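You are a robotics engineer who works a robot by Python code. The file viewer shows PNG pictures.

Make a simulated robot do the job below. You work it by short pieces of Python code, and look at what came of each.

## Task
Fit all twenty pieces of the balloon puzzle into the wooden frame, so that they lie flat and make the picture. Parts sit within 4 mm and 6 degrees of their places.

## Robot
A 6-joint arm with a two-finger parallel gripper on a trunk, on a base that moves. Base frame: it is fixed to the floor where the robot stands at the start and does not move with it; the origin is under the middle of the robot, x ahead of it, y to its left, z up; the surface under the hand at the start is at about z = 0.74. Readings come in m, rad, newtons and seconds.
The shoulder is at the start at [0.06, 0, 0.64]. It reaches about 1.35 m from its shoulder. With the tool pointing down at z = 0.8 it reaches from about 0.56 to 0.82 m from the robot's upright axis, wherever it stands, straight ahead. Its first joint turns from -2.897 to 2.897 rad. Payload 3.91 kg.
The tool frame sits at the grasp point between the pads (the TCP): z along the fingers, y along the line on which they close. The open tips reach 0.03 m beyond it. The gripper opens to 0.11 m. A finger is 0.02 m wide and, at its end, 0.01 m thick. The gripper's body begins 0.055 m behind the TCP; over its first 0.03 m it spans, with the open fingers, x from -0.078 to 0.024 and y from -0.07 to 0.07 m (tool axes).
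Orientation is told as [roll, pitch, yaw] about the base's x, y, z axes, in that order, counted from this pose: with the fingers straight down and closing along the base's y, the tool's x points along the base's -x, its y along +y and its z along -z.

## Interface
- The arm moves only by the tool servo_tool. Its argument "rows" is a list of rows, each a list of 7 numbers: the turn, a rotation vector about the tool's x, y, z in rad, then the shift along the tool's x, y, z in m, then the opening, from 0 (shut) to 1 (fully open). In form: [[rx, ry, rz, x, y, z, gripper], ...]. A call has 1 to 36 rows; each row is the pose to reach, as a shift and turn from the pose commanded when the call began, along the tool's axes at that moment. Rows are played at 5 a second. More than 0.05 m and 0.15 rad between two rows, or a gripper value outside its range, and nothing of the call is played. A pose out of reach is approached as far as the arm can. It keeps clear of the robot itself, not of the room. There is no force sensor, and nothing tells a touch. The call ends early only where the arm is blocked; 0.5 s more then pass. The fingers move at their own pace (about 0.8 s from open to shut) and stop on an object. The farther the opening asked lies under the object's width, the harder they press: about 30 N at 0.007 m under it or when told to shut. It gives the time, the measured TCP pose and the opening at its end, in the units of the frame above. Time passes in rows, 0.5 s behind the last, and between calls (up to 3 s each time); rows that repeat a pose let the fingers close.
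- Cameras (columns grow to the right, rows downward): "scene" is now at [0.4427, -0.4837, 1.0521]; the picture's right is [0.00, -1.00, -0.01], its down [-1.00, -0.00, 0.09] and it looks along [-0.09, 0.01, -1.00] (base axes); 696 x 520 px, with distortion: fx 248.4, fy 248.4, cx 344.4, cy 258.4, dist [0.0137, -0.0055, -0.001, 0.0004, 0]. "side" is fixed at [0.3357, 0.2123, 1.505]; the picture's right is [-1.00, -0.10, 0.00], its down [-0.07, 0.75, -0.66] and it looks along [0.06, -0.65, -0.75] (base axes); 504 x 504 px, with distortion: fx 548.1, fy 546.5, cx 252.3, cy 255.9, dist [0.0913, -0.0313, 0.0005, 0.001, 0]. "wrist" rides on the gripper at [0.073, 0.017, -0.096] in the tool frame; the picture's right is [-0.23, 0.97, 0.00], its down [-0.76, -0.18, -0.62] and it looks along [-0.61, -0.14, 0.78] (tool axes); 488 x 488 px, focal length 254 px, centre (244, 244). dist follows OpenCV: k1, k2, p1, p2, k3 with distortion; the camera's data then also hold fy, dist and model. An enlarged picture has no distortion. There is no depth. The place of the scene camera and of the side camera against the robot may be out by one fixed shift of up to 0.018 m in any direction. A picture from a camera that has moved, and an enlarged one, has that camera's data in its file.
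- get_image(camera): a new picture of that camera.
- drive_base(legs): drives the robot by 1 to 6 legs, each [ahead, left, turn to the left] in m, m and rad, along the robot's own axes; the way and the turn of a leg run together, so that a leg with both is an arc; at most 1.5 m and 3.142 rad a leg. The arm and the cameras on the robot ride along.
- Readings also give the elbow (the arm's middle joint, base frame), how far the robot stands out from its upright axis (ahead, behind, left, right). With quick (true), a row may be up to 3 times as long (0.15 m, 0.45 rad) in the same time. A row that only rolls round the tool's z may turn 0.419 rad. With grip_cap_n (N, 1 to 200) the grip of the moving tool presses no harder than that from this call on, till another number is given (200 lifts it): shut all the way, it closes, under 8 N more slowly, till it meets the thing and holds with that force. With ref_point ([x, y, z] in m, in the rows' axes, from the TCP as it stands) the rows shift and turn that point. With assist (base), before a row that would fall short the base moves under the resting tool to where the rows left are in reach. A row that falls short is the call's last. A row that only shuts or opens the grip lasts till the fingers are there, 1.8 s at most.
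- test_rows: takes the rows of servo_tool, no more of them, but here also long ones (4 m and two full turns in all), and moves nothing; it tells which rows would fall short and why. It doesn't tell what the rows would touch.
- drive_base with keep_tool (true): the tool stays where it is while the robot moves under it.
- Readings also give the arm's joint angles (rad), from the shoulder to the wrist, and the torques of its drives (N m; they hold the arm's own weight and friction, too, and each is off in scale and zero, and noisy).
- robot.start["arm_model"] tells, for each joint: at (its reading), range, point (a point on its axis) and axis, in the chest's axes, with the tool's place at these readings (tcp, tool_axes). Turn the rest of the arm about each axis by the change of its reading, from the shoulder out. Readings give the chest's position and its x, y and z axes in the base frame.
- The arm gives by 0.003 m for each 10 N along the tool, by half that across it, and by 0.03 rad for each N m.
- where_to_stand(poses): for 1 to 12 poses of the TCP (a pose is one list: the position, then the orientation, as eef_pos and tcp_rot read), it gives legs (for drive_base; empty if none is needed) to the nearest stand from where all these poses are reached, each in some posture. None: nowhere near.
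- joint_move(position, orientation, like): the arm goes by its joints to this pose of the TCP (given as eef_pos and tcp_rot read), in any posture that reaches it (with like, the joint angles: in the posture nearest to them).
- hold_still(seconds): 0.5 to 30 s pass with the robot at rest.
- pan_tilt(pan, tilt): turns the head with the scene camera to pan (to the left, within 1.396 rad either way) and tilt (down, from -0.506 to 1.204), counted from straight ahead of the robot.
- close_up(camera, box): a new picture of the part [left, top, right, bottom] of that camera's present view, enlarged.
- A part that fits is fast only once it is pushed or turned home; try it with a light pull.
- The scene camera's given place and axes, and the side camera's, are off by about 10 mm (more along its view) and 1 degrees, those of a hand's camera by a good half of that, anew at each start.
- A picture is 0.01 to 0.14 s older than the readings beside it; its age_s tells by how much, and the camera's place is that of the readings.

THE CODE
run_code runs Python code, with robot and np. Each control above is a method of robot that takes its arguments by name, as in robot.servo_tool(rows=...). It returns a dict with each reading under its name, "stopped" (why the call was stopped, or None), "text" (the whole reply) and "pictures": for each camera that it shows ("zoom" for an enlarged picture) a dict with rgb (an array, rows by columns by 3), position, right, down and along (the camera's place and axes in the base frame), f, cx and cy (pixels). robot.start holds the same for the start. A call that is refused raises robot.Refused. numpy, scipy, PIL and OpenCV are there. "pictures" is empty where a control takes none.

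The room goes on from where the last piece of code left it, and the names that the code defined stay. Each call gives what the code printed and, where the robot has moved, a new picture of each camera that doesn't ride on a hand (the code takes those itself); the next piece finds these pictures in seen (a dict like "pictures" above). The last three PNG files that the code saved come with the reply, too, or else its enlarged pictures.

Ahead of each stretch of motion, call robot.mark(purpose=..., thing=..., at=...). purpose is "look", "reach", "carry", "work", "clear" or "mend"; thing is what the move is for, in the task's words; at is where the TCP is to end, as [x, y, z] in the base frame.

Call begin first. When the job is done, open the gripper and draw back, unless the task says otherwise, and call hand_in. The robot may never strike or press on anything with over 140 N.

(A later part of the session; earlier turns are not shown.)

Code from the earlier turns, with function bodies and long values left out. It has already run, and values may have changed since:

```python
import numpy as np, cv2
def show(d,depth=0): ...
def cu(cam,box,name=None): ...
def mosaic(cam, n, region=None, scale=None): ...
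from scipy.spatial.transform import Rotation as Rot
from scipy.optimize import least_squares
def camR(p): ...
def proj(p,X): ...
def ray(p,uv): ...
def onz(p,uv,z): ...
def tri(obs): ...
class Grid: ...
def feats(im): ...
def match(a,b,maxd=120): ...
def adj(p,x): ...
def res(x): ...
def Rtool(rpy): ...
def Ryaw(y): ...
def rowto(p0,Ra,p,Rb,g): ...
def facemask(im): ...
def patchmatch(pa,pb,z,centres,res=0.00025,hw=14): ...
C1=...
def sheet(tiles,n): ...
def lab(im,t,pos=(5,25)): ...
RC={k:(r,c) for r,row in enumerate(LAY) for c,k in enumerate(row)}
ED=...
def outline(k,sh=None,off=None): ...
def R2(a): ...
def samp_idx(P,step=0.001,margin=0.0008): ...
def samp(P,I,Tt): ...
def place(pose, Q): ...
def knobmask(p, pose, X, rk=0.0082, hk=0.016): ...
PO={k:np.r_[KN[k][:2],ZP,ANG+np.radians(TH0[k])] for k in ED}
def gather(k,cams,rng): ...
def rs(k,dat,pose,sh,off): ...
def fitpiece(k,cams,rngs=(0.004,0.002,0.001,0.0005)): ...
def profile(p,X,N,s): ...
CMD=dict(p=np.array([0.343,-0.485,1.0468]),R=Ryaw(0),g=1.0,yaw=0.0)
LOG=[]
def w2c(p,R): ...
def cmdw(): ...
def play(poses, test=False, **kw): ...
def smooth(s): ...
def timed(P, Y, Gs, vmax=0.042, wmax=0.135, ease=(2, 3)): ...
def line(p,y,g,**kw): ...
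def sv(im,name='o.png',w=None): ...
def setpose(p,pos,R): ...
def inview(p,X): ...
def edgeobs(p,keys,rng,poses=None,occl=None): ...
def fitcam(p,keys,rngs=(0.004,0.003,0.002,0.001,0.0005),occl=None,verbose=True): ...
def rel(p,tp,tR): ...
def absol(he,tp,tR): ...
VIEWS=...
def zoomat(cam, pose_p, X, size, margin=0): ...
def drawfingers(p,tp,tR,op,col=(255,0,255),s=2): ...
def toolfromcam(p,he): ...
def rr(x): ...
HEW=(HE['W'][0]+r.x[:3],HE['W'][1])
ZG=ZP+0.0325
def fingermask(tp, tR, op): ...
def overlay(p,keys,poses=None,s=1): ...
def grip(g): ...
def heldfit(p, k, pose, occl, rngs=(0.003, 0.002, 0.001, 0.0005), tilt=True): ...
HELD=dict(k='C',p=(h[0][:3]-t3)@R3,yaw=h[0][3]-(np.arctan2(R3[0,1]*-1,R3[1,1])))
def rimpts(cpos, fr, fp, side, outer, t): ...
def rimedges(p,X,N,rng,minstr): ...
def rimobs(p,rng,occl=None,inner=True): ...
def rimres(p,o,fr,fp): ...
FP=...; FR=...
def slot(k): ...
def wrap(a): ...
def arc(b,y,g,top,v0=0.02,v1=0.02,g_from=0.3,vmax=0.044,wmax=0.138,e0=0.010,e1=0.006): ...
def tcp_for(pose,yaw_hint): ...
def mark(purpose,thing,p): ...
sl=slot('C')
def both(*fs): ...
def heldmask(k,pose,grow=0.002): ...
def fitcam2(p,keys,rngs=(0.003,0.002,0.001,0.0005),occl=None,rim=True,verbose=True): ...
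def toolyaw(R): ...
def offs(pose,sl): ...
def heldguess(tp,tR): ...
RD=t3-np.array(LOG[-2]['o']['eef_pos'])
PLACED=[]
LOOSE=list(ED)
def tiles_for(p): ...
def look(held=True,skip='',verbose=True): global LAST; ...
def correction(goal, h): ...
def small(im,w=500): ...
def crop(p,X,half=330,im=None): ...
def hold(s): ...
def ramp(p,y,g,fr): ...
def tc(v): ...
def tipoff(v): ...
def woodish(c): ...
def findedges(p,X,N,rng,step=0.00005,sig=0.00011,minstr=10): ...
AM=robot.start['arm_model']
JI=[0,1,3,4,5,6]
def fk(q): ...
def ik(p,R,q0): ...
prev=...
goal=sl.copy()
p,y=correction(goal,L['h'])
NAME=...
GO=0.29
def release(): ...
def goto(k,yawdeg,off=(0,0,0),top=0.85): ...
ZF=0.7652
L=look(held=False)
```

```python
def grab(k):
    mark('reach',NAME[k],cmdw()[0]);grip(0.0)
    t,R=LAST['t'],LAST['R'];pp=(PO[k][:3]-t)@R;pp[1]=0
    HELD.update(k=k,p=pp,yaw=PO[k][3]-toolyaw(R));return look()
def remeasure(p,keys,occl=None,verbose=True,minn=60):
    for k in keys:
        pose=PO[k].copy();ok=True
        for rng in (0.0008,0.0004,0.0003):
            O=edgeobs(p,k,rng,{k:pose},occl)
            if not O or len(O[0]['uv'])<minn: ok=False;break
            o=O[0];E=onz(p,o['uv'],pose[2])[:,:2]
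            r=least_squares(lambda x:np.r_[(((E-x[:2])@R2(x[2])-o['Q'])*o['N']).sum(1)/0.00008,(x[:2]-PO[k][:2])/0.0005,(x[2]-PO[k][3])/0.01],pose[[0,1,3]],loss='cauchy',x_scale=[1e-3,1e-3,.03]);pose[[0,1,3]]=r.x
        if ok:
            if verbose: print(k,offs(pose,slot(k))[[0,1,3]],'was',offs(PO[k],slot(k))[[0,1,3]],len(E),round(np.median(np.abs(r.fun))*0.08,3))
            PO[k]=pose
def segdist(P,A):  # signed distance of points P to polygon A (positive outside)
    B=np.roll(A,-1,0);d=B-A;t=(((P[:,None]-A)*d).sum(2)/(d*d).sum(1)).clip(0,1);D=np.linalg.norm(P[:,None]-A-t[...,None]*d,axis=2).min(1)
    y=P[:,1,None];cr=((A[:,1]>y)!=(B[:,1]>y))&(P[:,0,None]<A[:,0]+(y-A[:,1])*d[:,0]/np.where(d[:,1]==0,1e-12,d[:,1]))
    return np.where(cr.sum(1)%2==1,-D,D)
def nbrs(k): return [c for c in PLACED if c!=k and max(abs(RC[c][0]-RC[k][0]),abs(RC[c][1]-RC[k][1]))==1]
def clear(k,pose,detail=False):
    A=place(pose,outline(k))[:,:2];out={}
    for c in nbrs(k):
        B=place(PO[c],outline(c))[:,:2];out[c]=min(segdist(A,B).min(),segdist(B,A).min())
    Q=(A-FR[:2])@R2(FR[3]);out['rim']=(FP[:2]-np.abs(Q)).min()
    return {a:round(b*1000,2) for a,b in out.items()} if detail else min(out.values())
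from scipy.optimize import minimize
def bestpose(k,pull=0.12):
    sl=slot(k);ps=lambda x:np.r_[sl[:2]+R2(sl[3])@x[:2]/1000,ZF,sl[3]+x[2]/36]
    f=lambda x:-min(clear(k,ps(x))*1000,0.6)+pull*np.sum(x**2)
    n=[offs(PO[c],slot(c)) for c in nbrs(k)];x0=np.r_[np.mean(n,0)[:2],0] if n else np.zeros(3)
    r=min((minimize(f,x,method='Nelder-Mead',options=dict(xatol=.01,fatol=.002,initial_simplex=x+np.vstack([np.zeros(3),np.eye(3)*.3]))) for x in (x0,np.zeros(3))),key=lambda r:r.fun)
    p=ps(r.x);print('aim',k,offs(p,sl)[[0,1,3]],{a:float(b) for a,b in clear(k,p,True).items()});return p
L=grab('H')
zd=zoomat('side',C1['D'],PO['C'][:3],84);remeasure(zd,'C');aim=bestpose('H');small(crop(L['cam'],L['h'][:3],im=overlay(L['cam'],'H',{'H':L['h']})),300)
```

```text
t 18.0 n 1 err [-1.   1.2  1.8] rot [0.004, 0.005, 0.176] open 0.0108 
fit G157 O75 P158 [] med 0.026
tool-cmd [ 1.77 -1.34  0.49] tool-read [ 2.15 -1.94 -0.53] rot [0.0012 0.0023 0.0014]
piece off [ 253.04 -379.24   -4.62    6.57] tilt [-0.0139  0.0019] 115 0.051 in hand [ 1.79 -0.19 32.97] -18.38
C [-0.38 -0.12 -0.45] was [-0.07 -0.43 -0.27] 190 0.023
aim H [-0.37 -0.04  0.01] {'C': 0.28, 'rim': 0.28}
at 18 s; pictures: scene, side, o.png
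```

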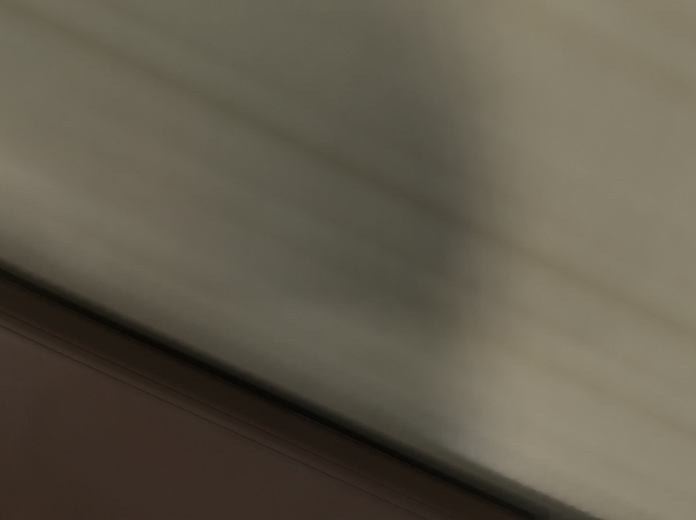

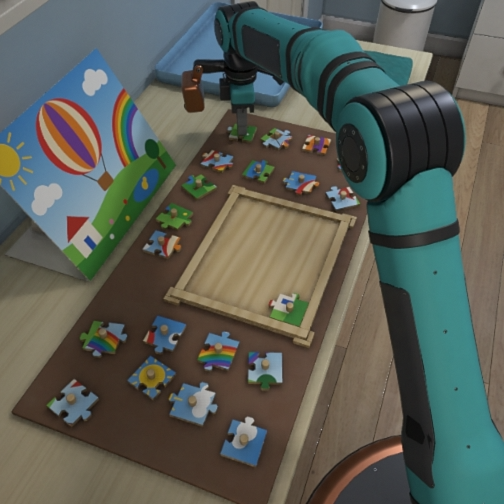

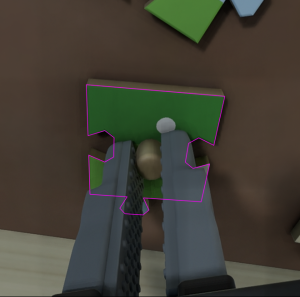

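```python
for v in VIEWS: v.setdefault('free',True);v.setdefault('zfree',True)
for v in VIEWS:
    if v['o']['time'] in (12.3,12.9): v['zfree']=False
    if v['o']['time'] in (0.0,10.1): v['free']=v['zfree']=False
def gpdata():
    D=[]
    for v in VIEWS:
        a,b=tipoff(v);t,R,tp,tR=tc(v);D.append((tp,toolyaw(tR),v['o']['time'],a*1000,b,v['free'],v['zfree']))
    return D
HYP=dict(ou=0.65,tau=2.0,wh=0.25)
def kern(A,B,lat):
    pa,ya,ta=A;pb,yb,tb=B;c=np.array([0.4,-0.45]);d2=((pa[:,None,:2]-pb[None,:,:2])**2).sum(2)
    K=4+16*((pa[:,:2]-c)@(pb[:,:2]-c).T)+0.3*np.exp(-d2/2/0.25**2)+HYP['ou']**2*(1 if lat else 0.3)*np.exp(-np.abs(ta[:,None]-tb[None])/HYP['tau'])
    dy=ya[:,None]-yb[None]
    return K+(0.8*np.exp(1j*dy)+0.15*np.exp(-1j*dy) if lat else 0.05*np.cos(dy))
def predoff(p,yaw,dt):
    D=gpdata();out=[];now=LOG[-1]['o']['time'];B=(np.array([p]),np.array([yaw]),np.array([now+dt]))
    for lat in (True,False):
        d=[x for x in D if x[5 if lat else 6]];A=tuple(np.array([x[i] for x in d]) for i in range(3))
        yv=np.array([x[3][0]+1j*x[3][1] if lat else x[3][2] for x in d]);K=kern(A,A,lat)+HYP['wh']**2*np.eye(len(d))
        m=(kern(B,A,lat)@np.linalg.solve(K,yv))[0];out+=[m.real,m.imag] if lat else [m]
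    dyaw=np.mean([x[4][2] for x in D if x[5]])
    return np.array(out)/1000,dyaw
def predread():  # offset from reading to true pose, from nearby looks
    global RD
    o=LOG[-1]['o'];P=np.array([v['o']['eef_pos'] for v in VIEWS]);E=np.array([tc(v)[0] for v in VIEWS])-P;c=np.array([0.4,-0.45])
    X=np.c_[np.ones(len(P)),P[:,:2]-c];w=np.linalg.solve(X.T@X+np.diag([1e-4,.02,.02]),X.T@E);RD=np.r_[1,np.array(o['eef_pos'][:2])-c]@w;return w
print((predread()*1000).round(2))
THK=0.007
def carry(aim,yaw_hint,depth=0.0012,top=0.85):
    k=HELD['k'];goal=aim.copy();goal[2]=ZF+THK-depth
    p,y=tcp_for(goal,np.radians(yaw_hint));m,dy=predoff(p,y,4);print('pred',(m*1000).round(2),round(dy,4),'yaw',round(np.degrees(y),1));p=p-m;y-=dy
    pre=p+[0,0,0.0035];rows=arc(pre,y,0,top,v0=0.018,v1=0.014,e1=0.006)+[(p,y,0)]
    t=play(rows,test=True);assert 'every row' in t,t
    mark('carry',NAME[k],p);o=play(rows);predread();return o
def view(w=400):
    L=LAST;k=HELD['k'];small(crop(L['cam'],L['t']+[0,0,-0.03],im=overlay(L['cam'],ED,dict(PO,**({k:L['h']} if k else {})))),w)
o=carry(aim,4);L=look();view(500);print(o['joint torques'])
```

```text
[[ 1.13 -0.96  4.4 ]
 [-0.04  0.67  0.66]
 [-4.09  2.78 -0.35]]
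pred [0.46 0.66 1.19] 0.0021 yaw 3.5
t 21.9 n 17 err [0.1 1.4 1.5] rot [-0.002, -0.001, 0.059] open 0.0108 
fit C134 N89 [(2, 0, 68)] med 0.046
tool-cmd [0.04 0.3  1.19] tool-read [-0.69  0.21  0.74] rot [-0.007   0.0001 -0.0046]
piece off [-0.56 -0.69  5.59 -0.5 ] tilt [-0.02    0.0122] 115 0.012 in hand [ 1.71 -0.21 33.18] -18.5
[-0.33, -14.53, 3.73, -18.88, 0.2, -0.29, -0.19]
at 22 s; pictures: scene, side, o.png
```

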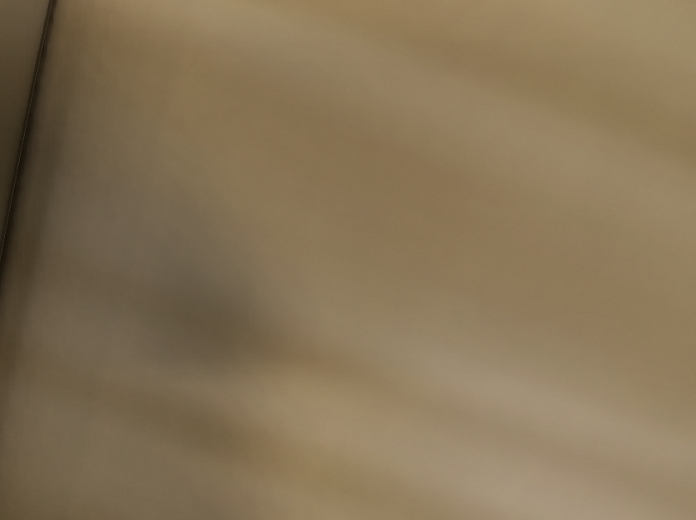

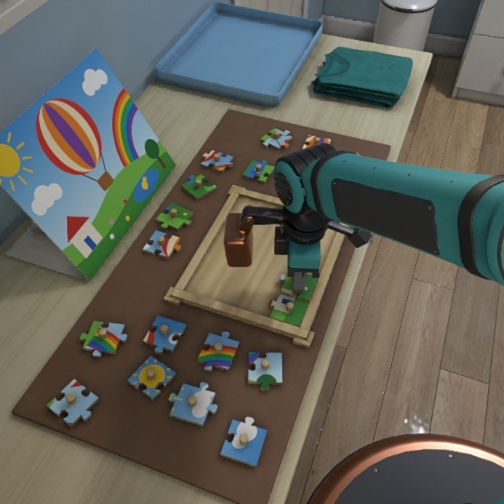

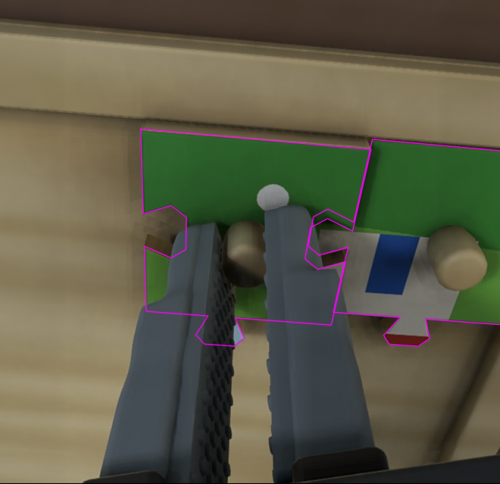

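```python
def press(dx=0,dy=0,dz=-0.0004,fr=(.55,1),shrink=0.3):
    k=HELD['k'];goal=slot(k);goal[:2]+=R2(FR[3])@np.array([dx,dy])/1000;goal[2]+=dz
    p,y=tcp_for(goal,CMD['yaw']);m,dyaw=predoff(p,y,0.7);p=p-m;y-=dyaw
    mark('work',NAME[k],p);o=play(ramp(p,y,0,fr));L=look();VIEWS[-1]['zfree']=False;return L
print(clear('H',L['h'],True))
L=press(-0.05,0.05);view(400);print(clear('H',L['h'],True))
```

```text
{'C': np.float64(0.06), 'rim': np.float64(-0.12)}
Traceback (most recent call last):
  File "code39", line 7, in <module>
    L=press(-0.05,0.05);view(400);print(clear('H',L['h'],True))
  File "code39", line 4, in press
    p,y=tcp_for(goal,CMD['yaw']);m,dyaw=predoff(p,y,0.7);p=p-m;y-=dyaw
                                        ~~~~~~~^^^^^^^^^
  File "code38", line 18, in predoff
    D=gpdata();out=[];now=LOG[-1]['o']['time'];B=(np.array([p]),np.array([yaw]),np.array([now+dt]))
  File "code38", line 9, in gpdata
    a,b=tipoff(v);t,R,tp,tR=tc(v);D.append((tp,toolyaw(tR),v['o']['time'],a*1000,b,v['free'],v['zfree']))
                                                                                   ~^^^^^^^^
KeyError: 'free'
at 22 s; pictures: none, as the robot has not moved
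```

```python
def gpdata():
    D=[]
    for v in VIEWS:
        a,b=tipoff(v);t,R,tp,tR=tc(v);D.append((tp,toolyaw(tR),v['o']['time'],a*1000,b,v.get('free',True),v.get('zfree',True)))
    return D
L=press(-0.05,0.05);view(400);print(clear('H',L['h'],True))
```

```text
t 22.6 n 2 err [-1.   0.7  2.5] rot [0.0, 0.001, 0.057] open 0.0108 
fit C140 N57 [(2, 0, 67)] med 0.036
tool-cmd [0.   0.23 2.04] tool-read [0.34 0.86 0.61] rot [-0.0041  0.0041 -0.0085]
piece off [-0.51 -0.11  0.71 -0.51] tilt [-0.0209  0.0051] 115 0.013 in hand [ 1.92 -0.1  32.93] -18.44
{'C': np.float64(0.25), 'rim': np.float64(-0.09)}
at 23 s; pictures: scene, side, o.png
```

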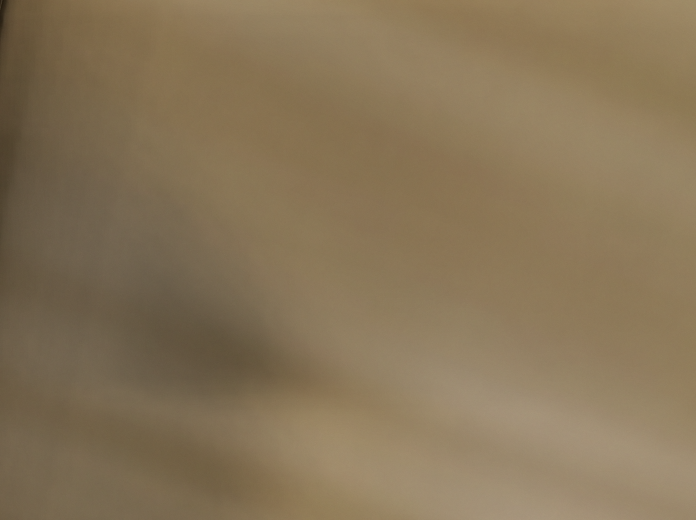

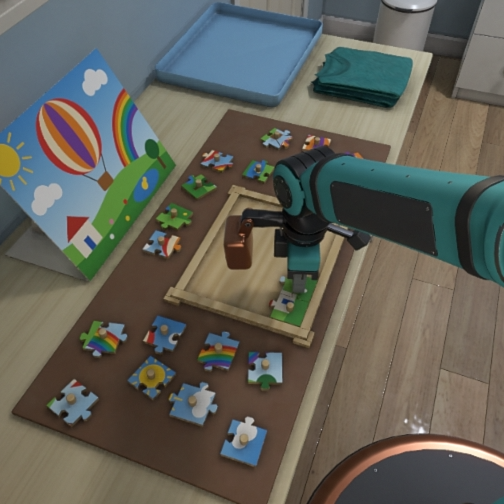

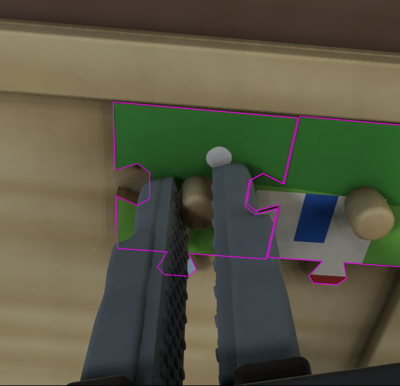

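```python
def release(dx=0,dy=0,nudge=True):
    k=HELD['k'];h=LAST['h'];goal=slot(k);goal[:2]+=R2(FR[3])@np.array([dx,dy])/1000;goal[2]=h[2]
    p,y=correction(goal,h) if nudge else (cmdw()[0],CMD['yaw'])
    mark('clear',NAME[k],p);play(([(p,y,0)]*2 if nudge else [])+[(p,y,GO)])
    PO[k]=(goal if nudge else h).copy();PO[k][2]=ZF;PLACED.append(k);LOOSE.remove(k);HELD['k']=''
def armmask():
    # sight lines that miss the arm and the hand, roughly as capsules
    o=LOG[-1]['o'];t=np.array(o['eef_pos'])+RD;R=Ryaw(CMD['yaw']);el=np.array(o['elbow']);wr=t+[0,0,.215]
    caps=[(np.array([.06,0,.64]),el,.105),(el,wr,.095),(wr,t+[0,0,.1],.075),(t+R@[0,-.05,-.08],t+R@[0,.05,-.08],.045),(t+R@[0,0,.02],t+R@[0,0,-.06],.035),(t+R@[-.1,0,-.07],t+R@[-.1,0,-.14],.05),(t+R@[.07,.017,-.1],t+R@[.03,0,-.15],.03)]
    def f(p,X):
        c=np.asarray(p['position']);u=(X-c)/np.linalg.norm(X-c,axis=1,keepdims=True);ok=np.ones(len(X),bool)
        for a,b,r in caps:
            S=a+(b-a)*np.linspace(0,1,14)[:,None]-c;ok&=(np.linalg.norm(np.cross(S[None],u[:,None]),axis=2)>r).all(1)
        return ok
    return f
def sidecheck(keys=None,verbose=False):
    am=armmask();out=[]
    for k in keys or PLACED:
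        X=place(PO[k],outline(k))
        if am(C1['D'],X).mean()<0.6: continue
        z=zoomat('side',C1['D'],PO[k][:3],84);old=PO[k].copy();remeasure(z,k,am,verbose)
        if not np.array_equal(old,PO[k]): out.append(k+str(offs(PO[k],slot(k))[[0,1,3]]))
    print('side:',' '.join(out))
def fetch(k,yawdeg,top=0.85):
    m,_=predoff(np.r_[PO[k][:2],ZG],np.radians(yawdeg),4);goto(k,yawdeg,off=m,top=top);predread()
    L=look(held=False);e=(PO[k][:3]-L['t'])@L['R']*1000;print('knob in tool',e.round(1));return e
release(0,0.05);e=fetch('E',48);sidecheck(verbose=True);view(300)
```

```text
t 23.4 n 3 err [-0.6  0.9  1.4] rot [0.004, 0.005, 0.071] open 0.0315 
t 26.4 n 12 err [-0.4  1.1  1. ] rot [0.001, 0.002, 0.836] open 0.0315 
fit D68 E147 F139 [(0, 0, 73)] med 0.046
tool-cmd [ 0.83 -0.62  0.83] tool-read [-0.03 -0.07  0.69] rot [-0.0026 -0.008  -0.0016]
knob in tool [-0.1  0.7 33.3]
C [-0.86 -0.53 -0.24] was [-0.38 -0.12 -0.45] 227 0.05
H [-0.35 -0.39  0.23] was [-0.    0.05  0.  ] 177 0.037
side: C[-0.86 -0.53 -0.24] H[-0.35 -0.39  0.23]
at 26 s; pictures: scene, side, o.png
```

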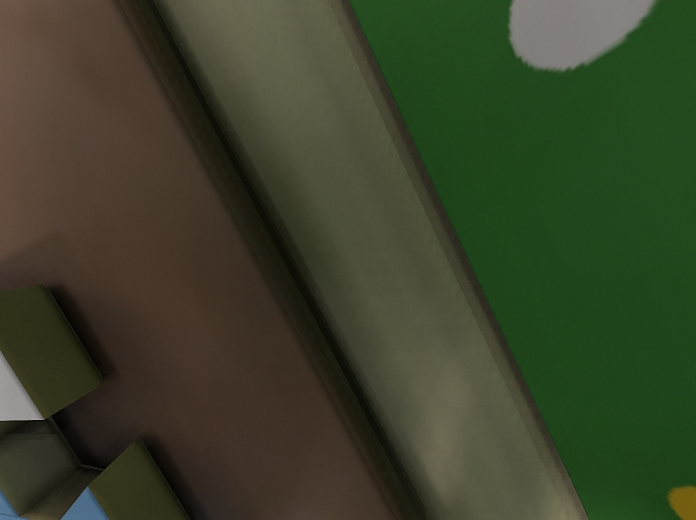

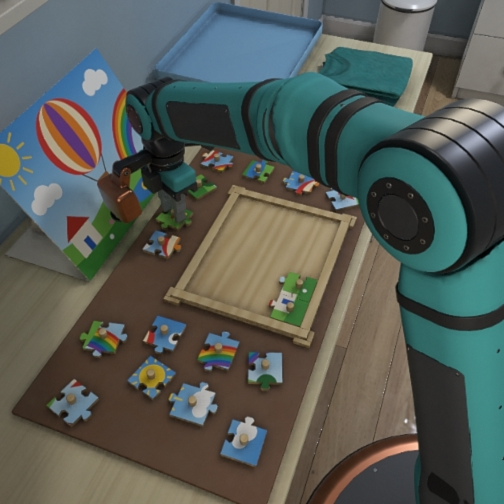

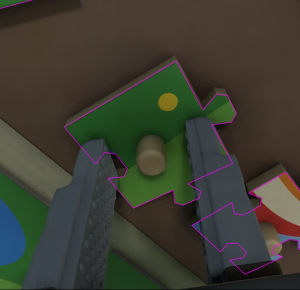

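```python
def framecheck(update=False):
    global FR
    D=mosaic('side',5,region=(160,180,365,350));D=setpose(D,C1['D']['position'],camR(C1['D']));am=armmask();RO=rimobs(D,0.0008,am)
    r=least_squares(lambda x:np.r_[np.concatenate([rimres(D,o,np.r_[x[:2],FR[2],x[2]],FP) for o in RO])/0.0001,(x-FR[[0,1,3]])/[.001,.001,.01]],FR[[0,1,3]],loss='cauchy',x_scale=1e-3)
    n=np.r_[r.x[:2],FR[2],r.x[2]];print('frame moved',offs(n,FR),[(o['side'],int(o['outer']),len(o['t']),float(np.median(rimres(D,o,n,FP)*1000).round(2))) for o in RO])
    if update: FR=n
    return D
D=framecheck()
g=Grid((slot('C')[:2]+slot('H')[:2])/2,FR[3],0.13,0.09,0.0001);im=g.warp(D,ZF)
for k in 'CH': cv2.polylines(im,[(g.uv(place(PO[k],outline(k)))*16).round().astype(np.int32)],True,(255,0,255),1,cv2.LINE_AA,4)
cv2.polylines(im,[(g.uv(place(FR,np.array([[1,1],[1,-1],[-1,-1],[-1,1]])*FP[:2]))*16).round().astype(np.int32)],True,(0,255,255),1,cv2.LINE_AA,4)
sv(im)
```

```text
frame moved [-0.47  0.19  0.    0.03] [(0, 1, 109, -0.0), (3, 0, 98, 0.0)]
at 26 s; pictures: o.png
```

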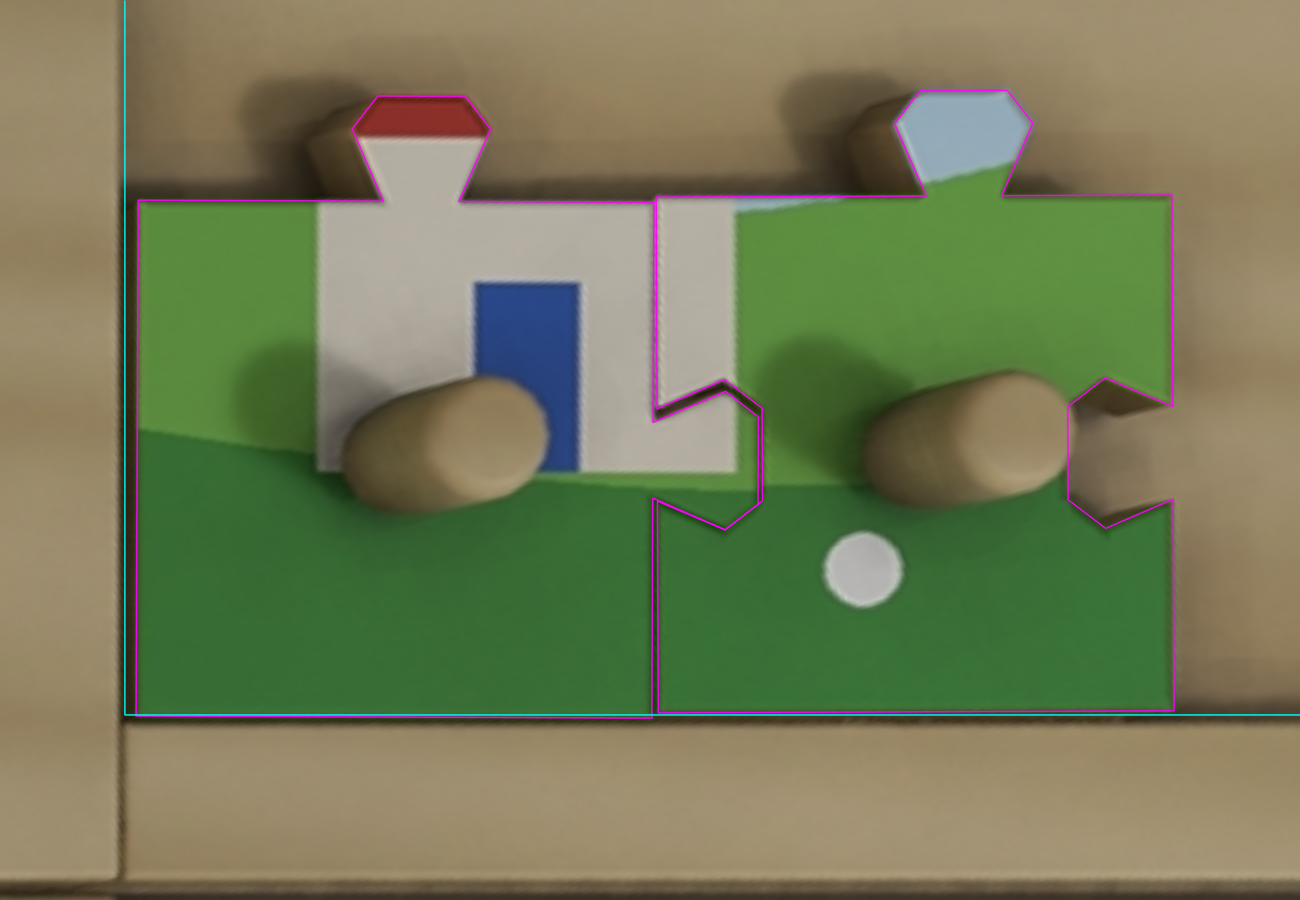

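```python
FP[:2]+=0.00015;FP[2]=0.01585;FPI=FP[:2]-0.00012
def clear(k,pose,detail=False):
    A=place(pose,outline(k))[:,:2];out={}
    for c in nbrs(k):
        B=place(PO[c],outline(c))[:,:2];out[c]=min(segdist(A,B).min(),segdist(B,A).min())
    Q=(A-FR[:2])@R2(FR[3]);out['rim']=(FPI-np.abs(Q)).min()
    return {a:float(round(b*1000,2)) for a,b in out.items()} if detail else min(out.values())
def moved(pose,x,y=(0,0,0)):
    q=pose.copy();q[:2]=FR[:2]+R2(x[2])@(pose[:2]-FR[:2])+x[:2]+y[:2];q[3]+=x[2]+y[2];return q
def fitall(p,keys,occl,verbose=True):
    global FR
    p=fitcam2(p,keys,rngs=(0.003,0.002,0.001),occl=occl,verbose=False);p00=p
    mv=[k for k in keys if k in PLACED];FR0=FR.copy();PO0={k:PO[k].copy() for k in mv};x=np.zeros(9+3*len(mv))
    pri=np.r_[[0.008]*3,[0.002]*3,0.0002,0.0002,0.0008,np.tile([0.0002,0.0002,0.004],len(mv))]
    def unpack(x):
        return adj(p00,x[:6]),np.r_[FR0[:2]+x[6:8],FR0[2],FR0[3]+x[8]],{k:np.r_[FR0[:2]+R2(x[8])@(PO0[k][:2]-FR0[:2])+x[6:8]+x[9+3*i:11+3*i],ZF,PO0[k][3]+x[8]+x[11+3*i]] for i,k in enumerate(mv)}
    for rng in (0.0008,0.0005,0.0003):
        O=[o for o in edgeobs(p,keys,rng,occl=occl) if len(o['uv'])>5];RO=rimobs(p,max(rng,0.0005),occl);sc=0.00012
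        def f(x):
            q,fr,ps=unpack(x);r=[]
            for o in O:
                pose=ps.get(o['k'],PO[o['k']]);r.append((((onz(q,o['uv'],pose[2])[:,:2]-pose[:2])@R2(pose[3])-o['Q'])*o['N']).sum(1)/sc)
            r+=[rimres(q,o,fr,FP)/sc for o in RO];r=np.concatenate(r)
            return np.r_[np.sign(r)*np.sqrt(np.log1p(r*r))*0.5,x/pri]
        r=least_squares(f,x,x_scale=pri);x=r.x;p,FR,ps=unpack(x);PO.update(ps)
    if verbose: print('fit',' '.join(o['k']+str(len(o['uv'])) for o in O),'rim',[(o['side'],len(o['t'])) for o in RO],'med',round(np.median(np.abs(r.fun[:-len(x)]))*2*sc*1000,3),'tray',(x[6:8]*1000).round(2),'moved',{k:(x[9+3*i:12+3*i]*[1000,1000,57.3]).round(2).tolist() for i,k in enumerate(mv) if np.abs(x[9+3*i:12+3*i]*[1000,1000,36]).max()>0.12})
    return p
def look(held=True,skip='',verbose=True):
    global LAST
    o=LOG[-1]['o'];tp,tR=cmdw();Wm=tiles_for(None)
    tg=np.array(o['eef_pos'])+RD;op=o['opening'];fm=fingermask(tg,tR,op);k=HELD['k'] if held else ''
    keys=[c for c in ED if c!=k and c not in skip]
    q=fitall(setpose(Wm,*absol(HEW,tg,tR)),keys,both(fm,heldmask(k,heldguess(tg,tR),0.0025) if held else None),verbose)
    t,R=toolfromcam(q,HEW);LAST=dict(cam=q,t=t,R=R,op=op)
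    VIEWS.append(dict(p=CMD['p'].copy(),R=CMD['R'].copy(),W=(q['position'],camR(q)),o=o))
    if verbose: print('tool-cmd',((t-tp)*1000).round(2),'tool-read',((t-tg)*1000).round(1),'rot',Rot.from_matrix(R@tR.T).as_rotvec().round(4))
    if held:
        h=heldfit(q,k,heldguess(t,R),fingermask(t,R,op));LAST['h']=h[0];LAST['tilt']=h[1]
        HELD['p']=(h[0][:3]-t)@R;HELD['yaw']=h[0][3]-toolyaw(R);e=offs(h[0],slot(k))
        if verbose: print('PIECE',k,e,'tilt',h[1].round(3),h[2],round(h[3],3),'in hand',(HELD['p']*1000).round(2),round(np.degrees(HELD['yaw']),2),clear(k,h[0],True) if abs(e[:2]).max()<5 else '')
    return LAST
def sidecheck(keys=None,verbose=False):
    global FR
    D=mosaic('side',5,region=(160,180,365,350));D=setpose(D,C1['D']['position'],camR(C1['D']));am=armmask();RO=rimobs(D,0.0009,am);old=FR.copy()
    if RO:
        r=least_squares(lambda x:np.r_[np.concatenate([rimres(D,o,np.r_[x[:2],FR[2],x[2]],FP) for o in RO])/0.0001,(x-FR[[0,1,3]])/[.0005,.0005,.002]],FR[[0,1,3]],loss='cauchy',x_scale=1e-3)
        FR=np.r_[r.x[:2],FR[2],r.x[2]]
    out=[]
    for k in keys or PLACED:
        X=place(PO[k],outline(k));o=PO[k].copy()
        if am(D,X).mean()>0.5: remeasure(D,k,am,verbose,minn=40)
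        out.append(k+('' if not np.array_equal(o,PO[k]) else '?')+str(offs(PO[k],slot(k))[[0,1,3]]))
    print('side: tray',offs(FR,old)[[0,1,3]],[(o['side'],len(o['t'])) for o in RO],' '.join(out));return D
sidecheck();L=grab('E');aim=bestpose('E');o=carry(aim,-32);L=look();view(500)
```

```text
side: tray [-0.52  0.03  0.05] [(0, 109), (2, 78), (3, 98)] C[-0.27 -0.47 -0.24] H[ 0.27 -0.44  0.27]
t 26.9 n 1 err [-0.3  1.   1.2] rot [0.003, 0.002, 0.836] open 0.0109 
fit D98 F141 rim [(0, 74)] med 0.021 tray [ 0.01 -0.  ] moved {}
tool-cmd [ 1.04 -0.85  1.27] tool-read [ 0.1 -0.2  0.9] rot [ 0.0007 -0.0024 -0.0014]
PIECE E [280.54 -32.59  -4.33  80.7 ] tilt [ 0.006 -0.001] 116 0.022 in hand [ 0.23 -0.2  32.99] 17.93 
aim E [ 0.48 -0.42  0.21] {'H': 0.52, 'rim': 1.08}
pred [0.4  0.47 1.31] 0.0003 yaw -32.6
t 30.3 n 15 err [-1.3  0.1  0.8] rot [0.004, 0.006, -0.565] open 0.0109 
fit C173 H165 S120 rim [(1, 25), (2, 94)] med 0.017 tray [ 0.08 -0.1 ] moved {'H': [-0.37, 0.09, -0.23]}
tool-cmd [-0.6  -0.67  0.4 ] tool-read [-0.2  0.6  0.5] rot [0.0045 0.002  0.0036]
PIECE E [ 0.1  -1.65  4.27  0.2 ] tilt [-0.003  0.01 ] 118 0.024 in hand [-0.28 -0.16 33.61] 17.76 {'H': -0.02, 'rim': 0.69}
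at 30 s; pictures: scene, side, o.png
```

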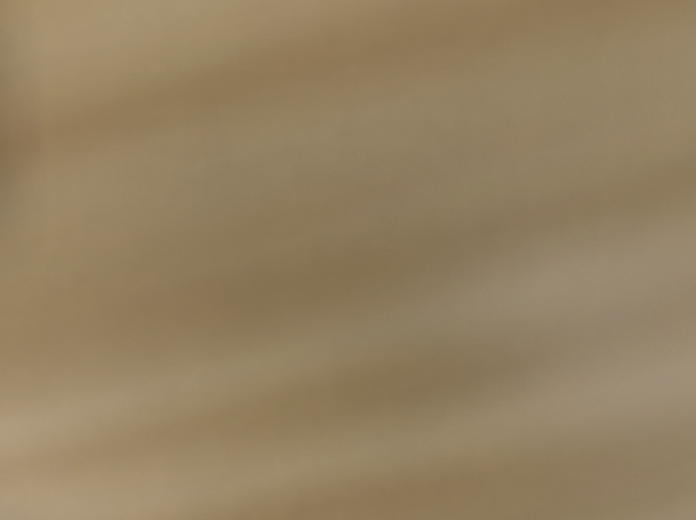

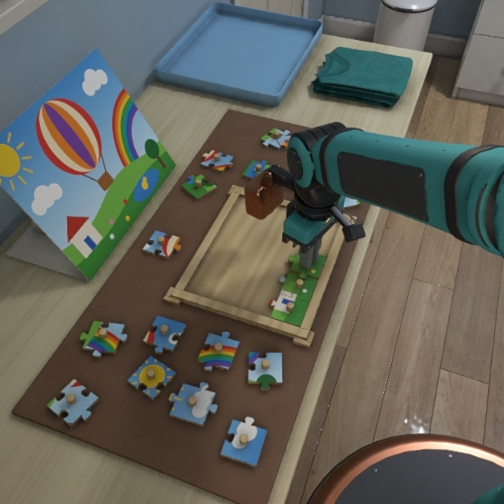

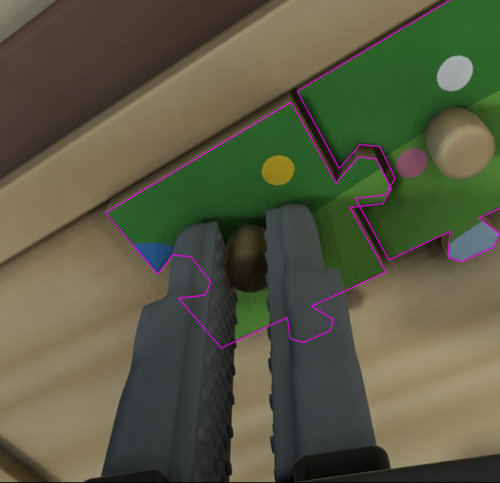

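```python
def heldfit(p,k,pose,occl,rngs=(0.002,0.001,0.0006,0.0004),zs=0.00004):
    if 'flt' not in p: p['flt']=p['rgb'].astype(np.float32)
    c=np.asarray(pose[:3],float)
    def cam(x):
        Rm=Rot.from_rotvec(x[3:6]).as_matrix()
        return setpose(p,c+Rm.T@(np.asarray(p['position'])-c-x[:3]),Rm.T@camR(p))
    x=np.zeros(6)
    for rng in rngs:
        q=cam(x);Rm=Rot.from_rotvec(x[3:6]).as_matrix()
        oc=(lambda pp,X:occl(p,c+x[:3]+(X-c)@Rm.T)) if occl else None
        o=edgeobs(q,k,rng,{k:pose},oc)[0];sc=max(0.0001,rng/6);big=rng>0.0011
        def f(y):
            r=((onz(cam(y),o['uv'],c[2])-o['X'])*o['N3']).sum(1)/sc
            return np.r_[np.sign(r)*np.sqrt(np.log1p(r*r)),y[3:5]/(0.002 if big else 0.008),y[2]/zs]
        r=least_squares(f,x,x_scale=[.001]*3+[.01]*3);x=r.x
    return np.r_[c+x[:3],pose[3]+x[5]],x[3:5],len(o['uv']),np.median(np.abs(r.fun[:-3]))*sc*1000
def heldguess(tp,tR): return np.r_[tp+tR@np.r_[HELD['p'][:2],HELD['z']],toolyaw(tR)+HELD['yaw']]
HELD['z']=0.0333
def grab(k):
    mark('reach',NAME[k],cmdw()[0]);grip(0.0)
    t,R=LAST['t'],LAST['R'];pp=(PO[k][:3]-t)@R;pp[1]=0
    HELD.update(k=k,p=pp,z=pp[2],yaw=PO[k][3]-toolyaw(R));return look()
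h=heldfit(L['cam'],'E',heldguess(L['t'],L['R']),fingermask(L['t'],L['R'],.011));print(offs(h[0],slot('E')),h[1:],clear('E',h[0],True));HELD['p']=(h[0][:3]-L['t'])@L['R']
L=press(0.05,-0.1);view(400)
```

```text
[-0.01 -1.58  4.54  0.28] (array([0.00260535, 0.0099686 ]), 116, np.float64(0.02632712406656789)) {'H': -0.02, 'rim': 0.55}
t 31.1 n 2 err [-1.   0.8  1.4] rot [0.004, 0.006, -0.565] open 0.0109 
fit C171 H172 S93 rim [(1, 21), (2, 93)] med 0.014 tray [ 0.   -0.01] moved {}
tool-cmd [-0.3  -0.77  1.3 ] tool-read [-0.1 -0.1  0.9] rot [0.0049 0.0021 0.0045]
PIECE E [ 0.03 -0.37  0.25  0.27] tilt [0.    0.002] 112 0.016 in hand [ 0.02 -0.2  33.3 ] 17.81 {'H': 0.31, 'rim': 0.59}
at 31 s; pictures: scene, side, o.png
```

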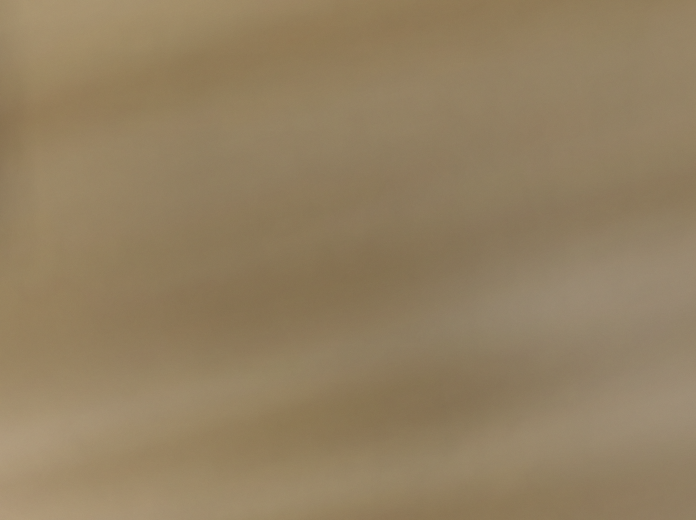

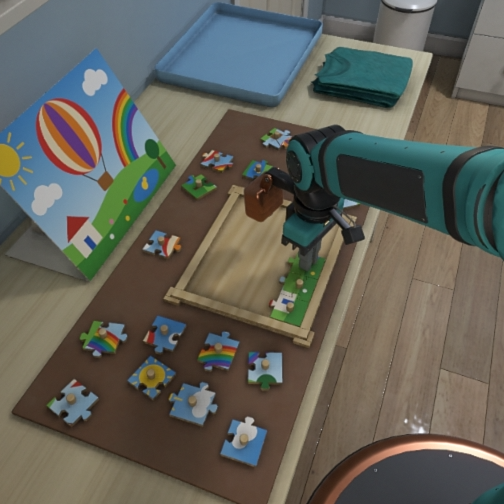

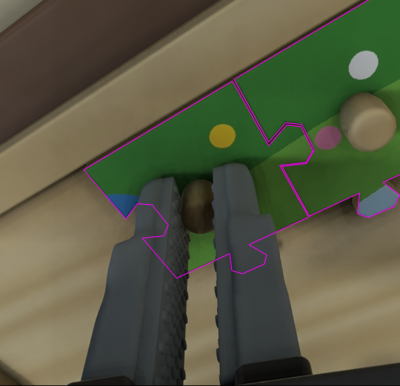

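```python
release(nudge=False);e=fetch('O',55);sidecheck();view(200)
```

```text
t 31.6 n 1 err [-1.2  0.8  1.1] rot [0.003, -0.003, -0.566] open 0.0317 
t 35.1 n 15 err [0.  1.9 1.8] rot [0.006, 0.0, 0.96] open 0.0317 
fit G147 O122 P89 Q204 rim [(1, 6)] med 0.033 tray [0.04 0.15] moved {}
tool-cmd [ 1.47 -0.17  0.31] tool-read [-0.4 -0.  -0.9] rot [0.0023 0.0019 0.0003]
knob in tool [ 0.2 -0.1 32.1]
side: tray [-0.11 -0.03  0.01] [(0, 124), (1, 98), (2, 124), (3, 98)] C[-0.27 -0.48 -0.23] H[ 0.06 -0.6  -0.01] E[ 0.35 -0.45  0.15]
at 35 s; pictures: scene, side, o.png
```

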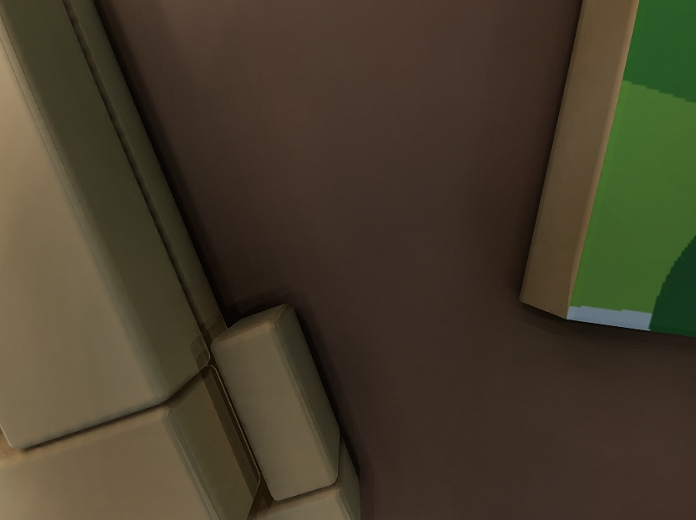

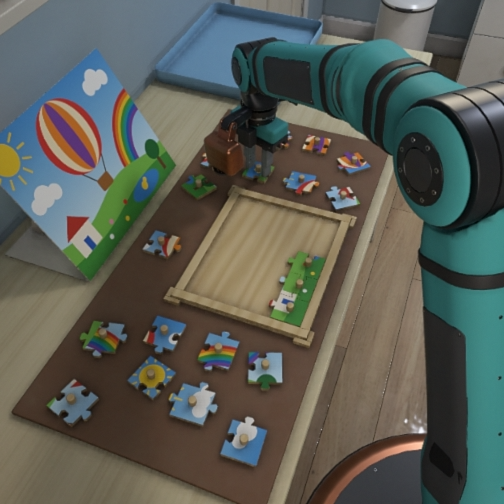

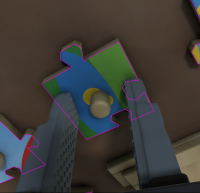

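```python
L=grab('O');aim=bestpose('O');o=carry(aim,-121);L=look();view(400)
```

```text
t 35.7 n 1 err [-0.2  1.7  2.1] rot [-0.002, -0.001, 0.961] open 0.0109 
fit G210 P91 Q201 rim [(1, 5)] med 0.032 tray [0.01 0.04] moved {}
tool-cmd [ 1.16 -0.28  0.55] tool-read [-0.5  0.  -0.9] rot [-0.0013 -0.0036  0.0002]
PIECE O [ 174.7  -163.63   -4.9   175.95] tilt [ 0.    -0.008] 108 0.037 in hand [-0.04 -0.06 32.09] 106.12 
aim O [ 0.44 -0.43  0.08] {'E': 0.52, 'rim': 1.09}
pred [-0.66 -0.12  0.76] 0.0007 yaw -120.9
t 41.5 n 27 err [-0.3  1.3  1.3] rot [0.0, 0.003, -2.107] open 0.0109 
fit E178 H112 rim [(1, 22), (2, 56)] med 0.013 tray [-0.01 -0.  ] moved {'E': [0.3, -0.22, 0.28], 'H': [0.05, 0.12, -0.03]}
tool-cmd [ 0.14 -0.89  1.3 ] tool-read [-0.5 -0.7  0.9] rot [ 0.0064 -0.0021  0.0028]
PIECE O [ 1.34 -0.72  6.34 -0.14] tilt [ 0.013 -0.008] 86 0.019 in hand [-0.03 -0.15 32.09] 105.78 {'E': -0.11, 'rim': 1.96}
at 41 s; pictures: scene, side, o.png
```

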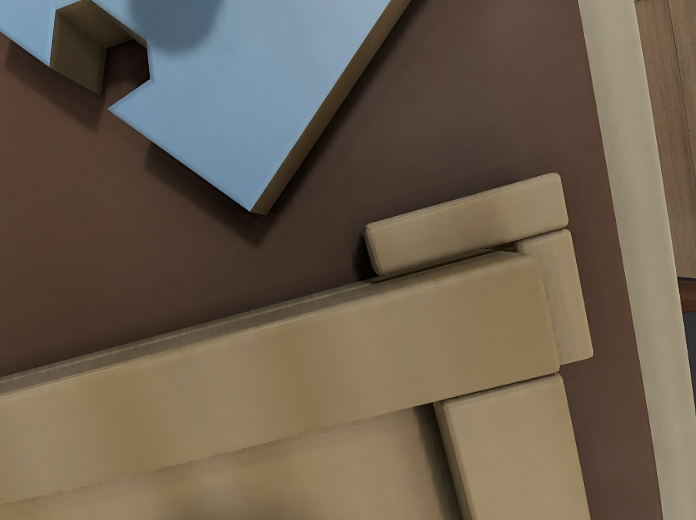

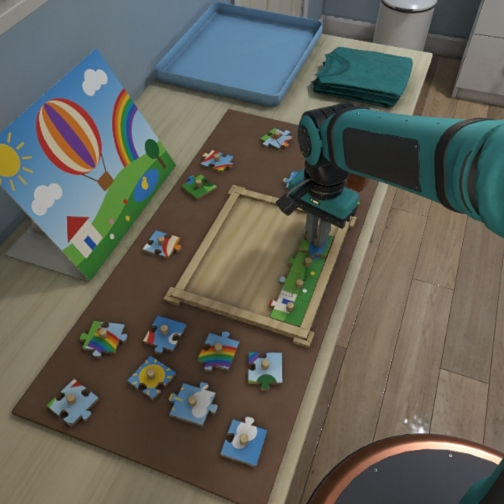

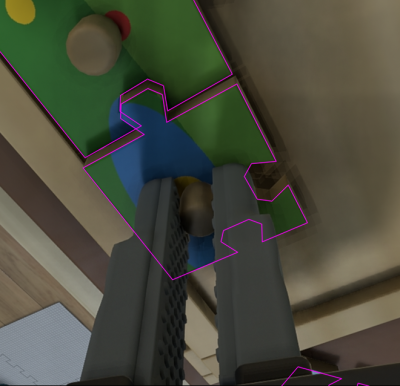

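```python
def slide(z=0.0048,extra=(0,0)):
    k=HELD['k'];h=LAST['h'];goal=bestpose(k);goal[:2]+=R2(FR[3])@np.array(extra)/1000;goal[2]=ZF+z
    p,y=correction(goal,h);m,_=predoff(p,y,0.7);p[2]=tcp_for(goal,y)[0][2]-m[2]
    a=cmdw()[0];mark('work',NAME[k],p);play([(np.r_[p[:2],a[2]+0.3*(p[2]-a[2])],y,0),(p,y,0)]);L=look();VIEWS[-1]['zfree']=False;return L
VIEWS[-1]['zfree']=False
L=slide(extra=(-0.15,0));view(300)
```

```text
aim O [ 0.97 -0.6   0.26] {'E': 0.51, 'rim': 1.54}
t 42.2 n 2 err [-0.5  0.6  1.7] rot [0.0, 0.003, -2.107] open 0.0109 
fit E179 H112 rim [(1, 28), (2, 55)] med 0.009 tray [-0. -0.] moved {}
tool-cmd [ 0.84 -1.31  1.04] tool-read [ 0.4 -0.5  0.3] rot [ 0.0051 -0.0001 -0.0024]
PIECE O [ 1.57 -0.86  5.08 -0.03] tilt [ 0.013 -0.007] 91 0.025 in hand [-0.01 -0.14 32.08] 105.78 {'E': -0.14, 'rim': 2.24}
at 42 s; pictures: scene, side, o.png
```

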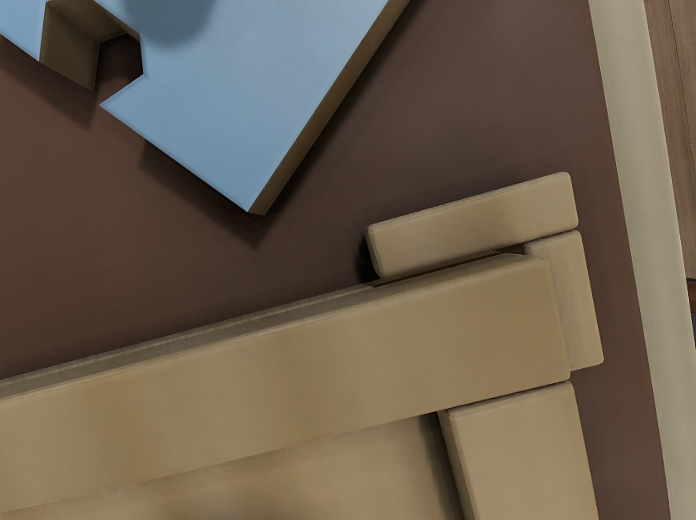

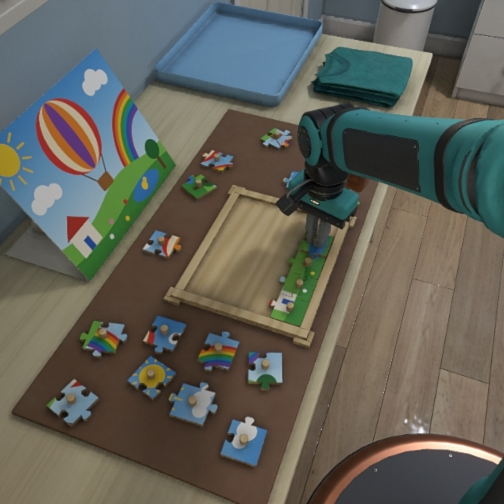

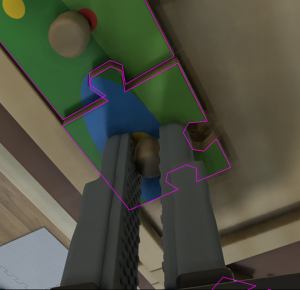

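```python
L=press(-0.1,-0.1);view(200)
```

```text
t 42.9 n 2 err [-0.9  0.8  1.9] rot [0.0, 0.005, -2.107] open 0.0109 
fit E171 H83 rim [(1, 18), (2, 53)] med 0.016 tray [0.01 0.01] moved {'E': [-0.06, 0.25, -0.52], 'H': [-0.0, -0.17, 0.13]}
tool-cmd [ 0.94 -1.23  1.54] tool-read [ 0.9 -0.5  0.6] rot [0.0039 0.0031 0.0026]
PIECE O [-0.01 -0.12  0.39 -0.29] tilt [0.019 0.02 ] 110 0.022 in hand [-0.01 -0.34 32.06] 105.38 {'E': -0.09, 'rim': 0.54}
at 43 s; pictures: scene, side, o.png
```

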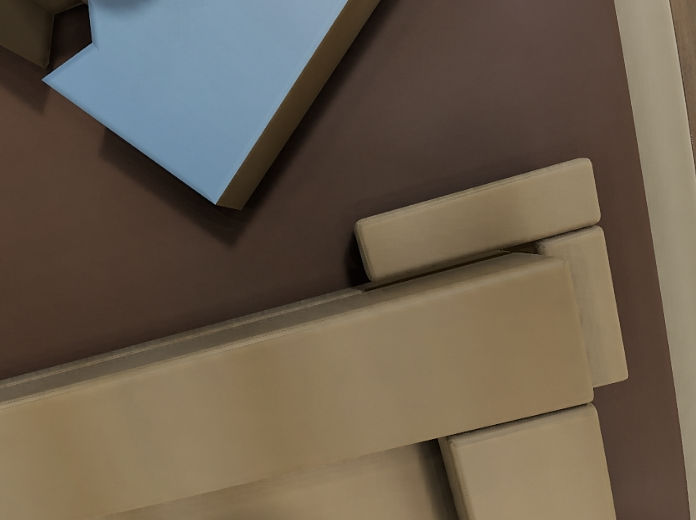

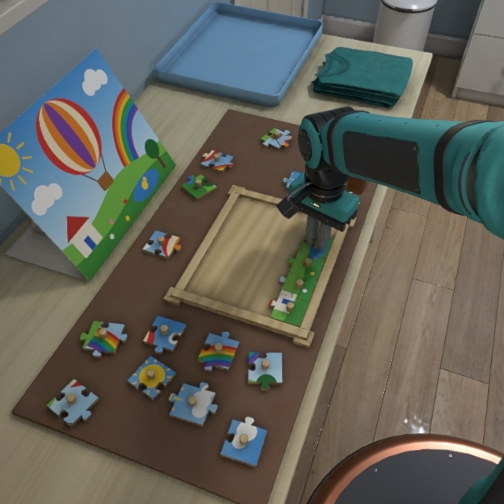

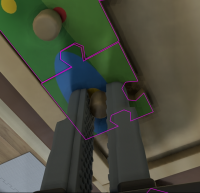

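```python
release(nudge=False);e=fetch('F',-121);sidecheck();view(200)
```

```text
t 43.4 n 1 err [-0.9  0.7  1.6] rot [-0.005, -0.001, -2.104] open 0.0316 
t 46.3 n 12 err [-0.   2.2  0.2] rot [-0.003, 0.002, -2.109] open 0.0316 
fit F59 rim [(0, 40), (1, 21)] med 0.016 tray [-0.    0.07] moved {}
tool-cmd [1.85 0.28 0.18] tool-read [ 0.3 -0.1  0.7] rot [0.002  0.0013 0.0018]
knob in tool [-2.   0.3 32.3]
side: tray [ 0.02 -0.14  0.01] [(0, 124), (1, 35), (2, 88), (3, 98)] C[-0.25 -0.44 -0.23] H[ 0.15 -0.53  0.1 ] E[ 0.57  0.11 -0.19] O[-0.21 -0.06 -0.  ]
at 46 s; pictures: scene, side, o.png
```

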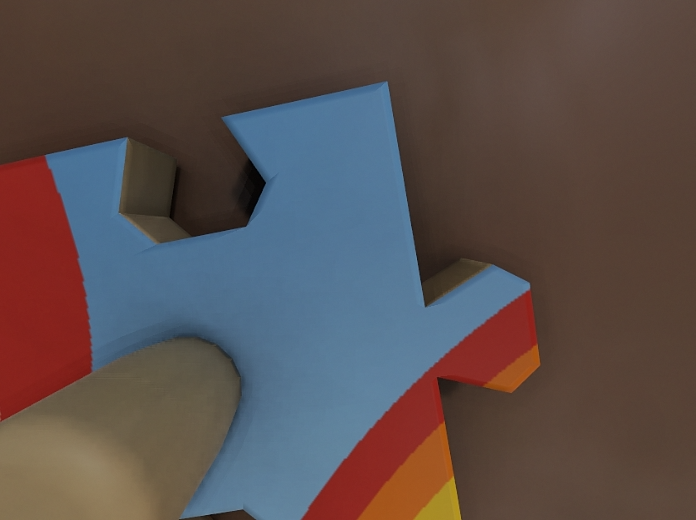

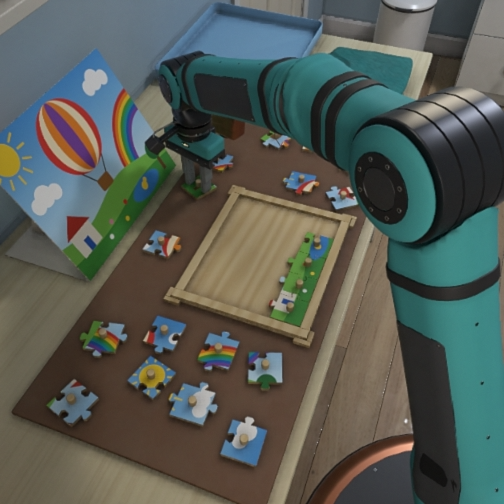

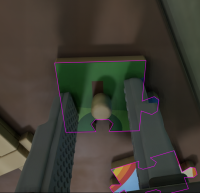

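```python
def woodish(c):
    R=np.maximum(c[...,0],1);g=c[...,1]/R;b=c[...,2]/R
    return ((g>0.64)&(g<0.98)&(b>0.36)&(b<0.76))|(c.max(-1)<22)
findedges.__defaults__=(0.00005,0.00011,6)
VIEWS.pop();L=look(held=False);print((PO['F'][:3]-L['t'])@L['R']*1000)
q=L['cam'];im=overlay(q,ED)
for o_ in edgeobs(q,'F',0.0005,occl=fingermask(L['t'],L['R'],.0316)):
    for u in o_['uv']: cv2.circle(im,(int(u[0]+.5),int(u[1]+.5)),2,(255,255,0),-1)
sv((crop(q,PO['F'][:3],im=im).astype(float)*1.5).clip(0,255).astype(np.uint8))
```

```text
fit F70 rim [(0, 40), (1, 21)] med 0.024 tray [-0.02  0.11] moved {}
tool-cmd [1.84 0.3  0.21] tool-read [ 0.3 -0.   0.8] rot [0.0017 0.0013 0.0019]
[-1.99427825  0.32470977 32.35072523]
at 46 s; pictures: o.png
```

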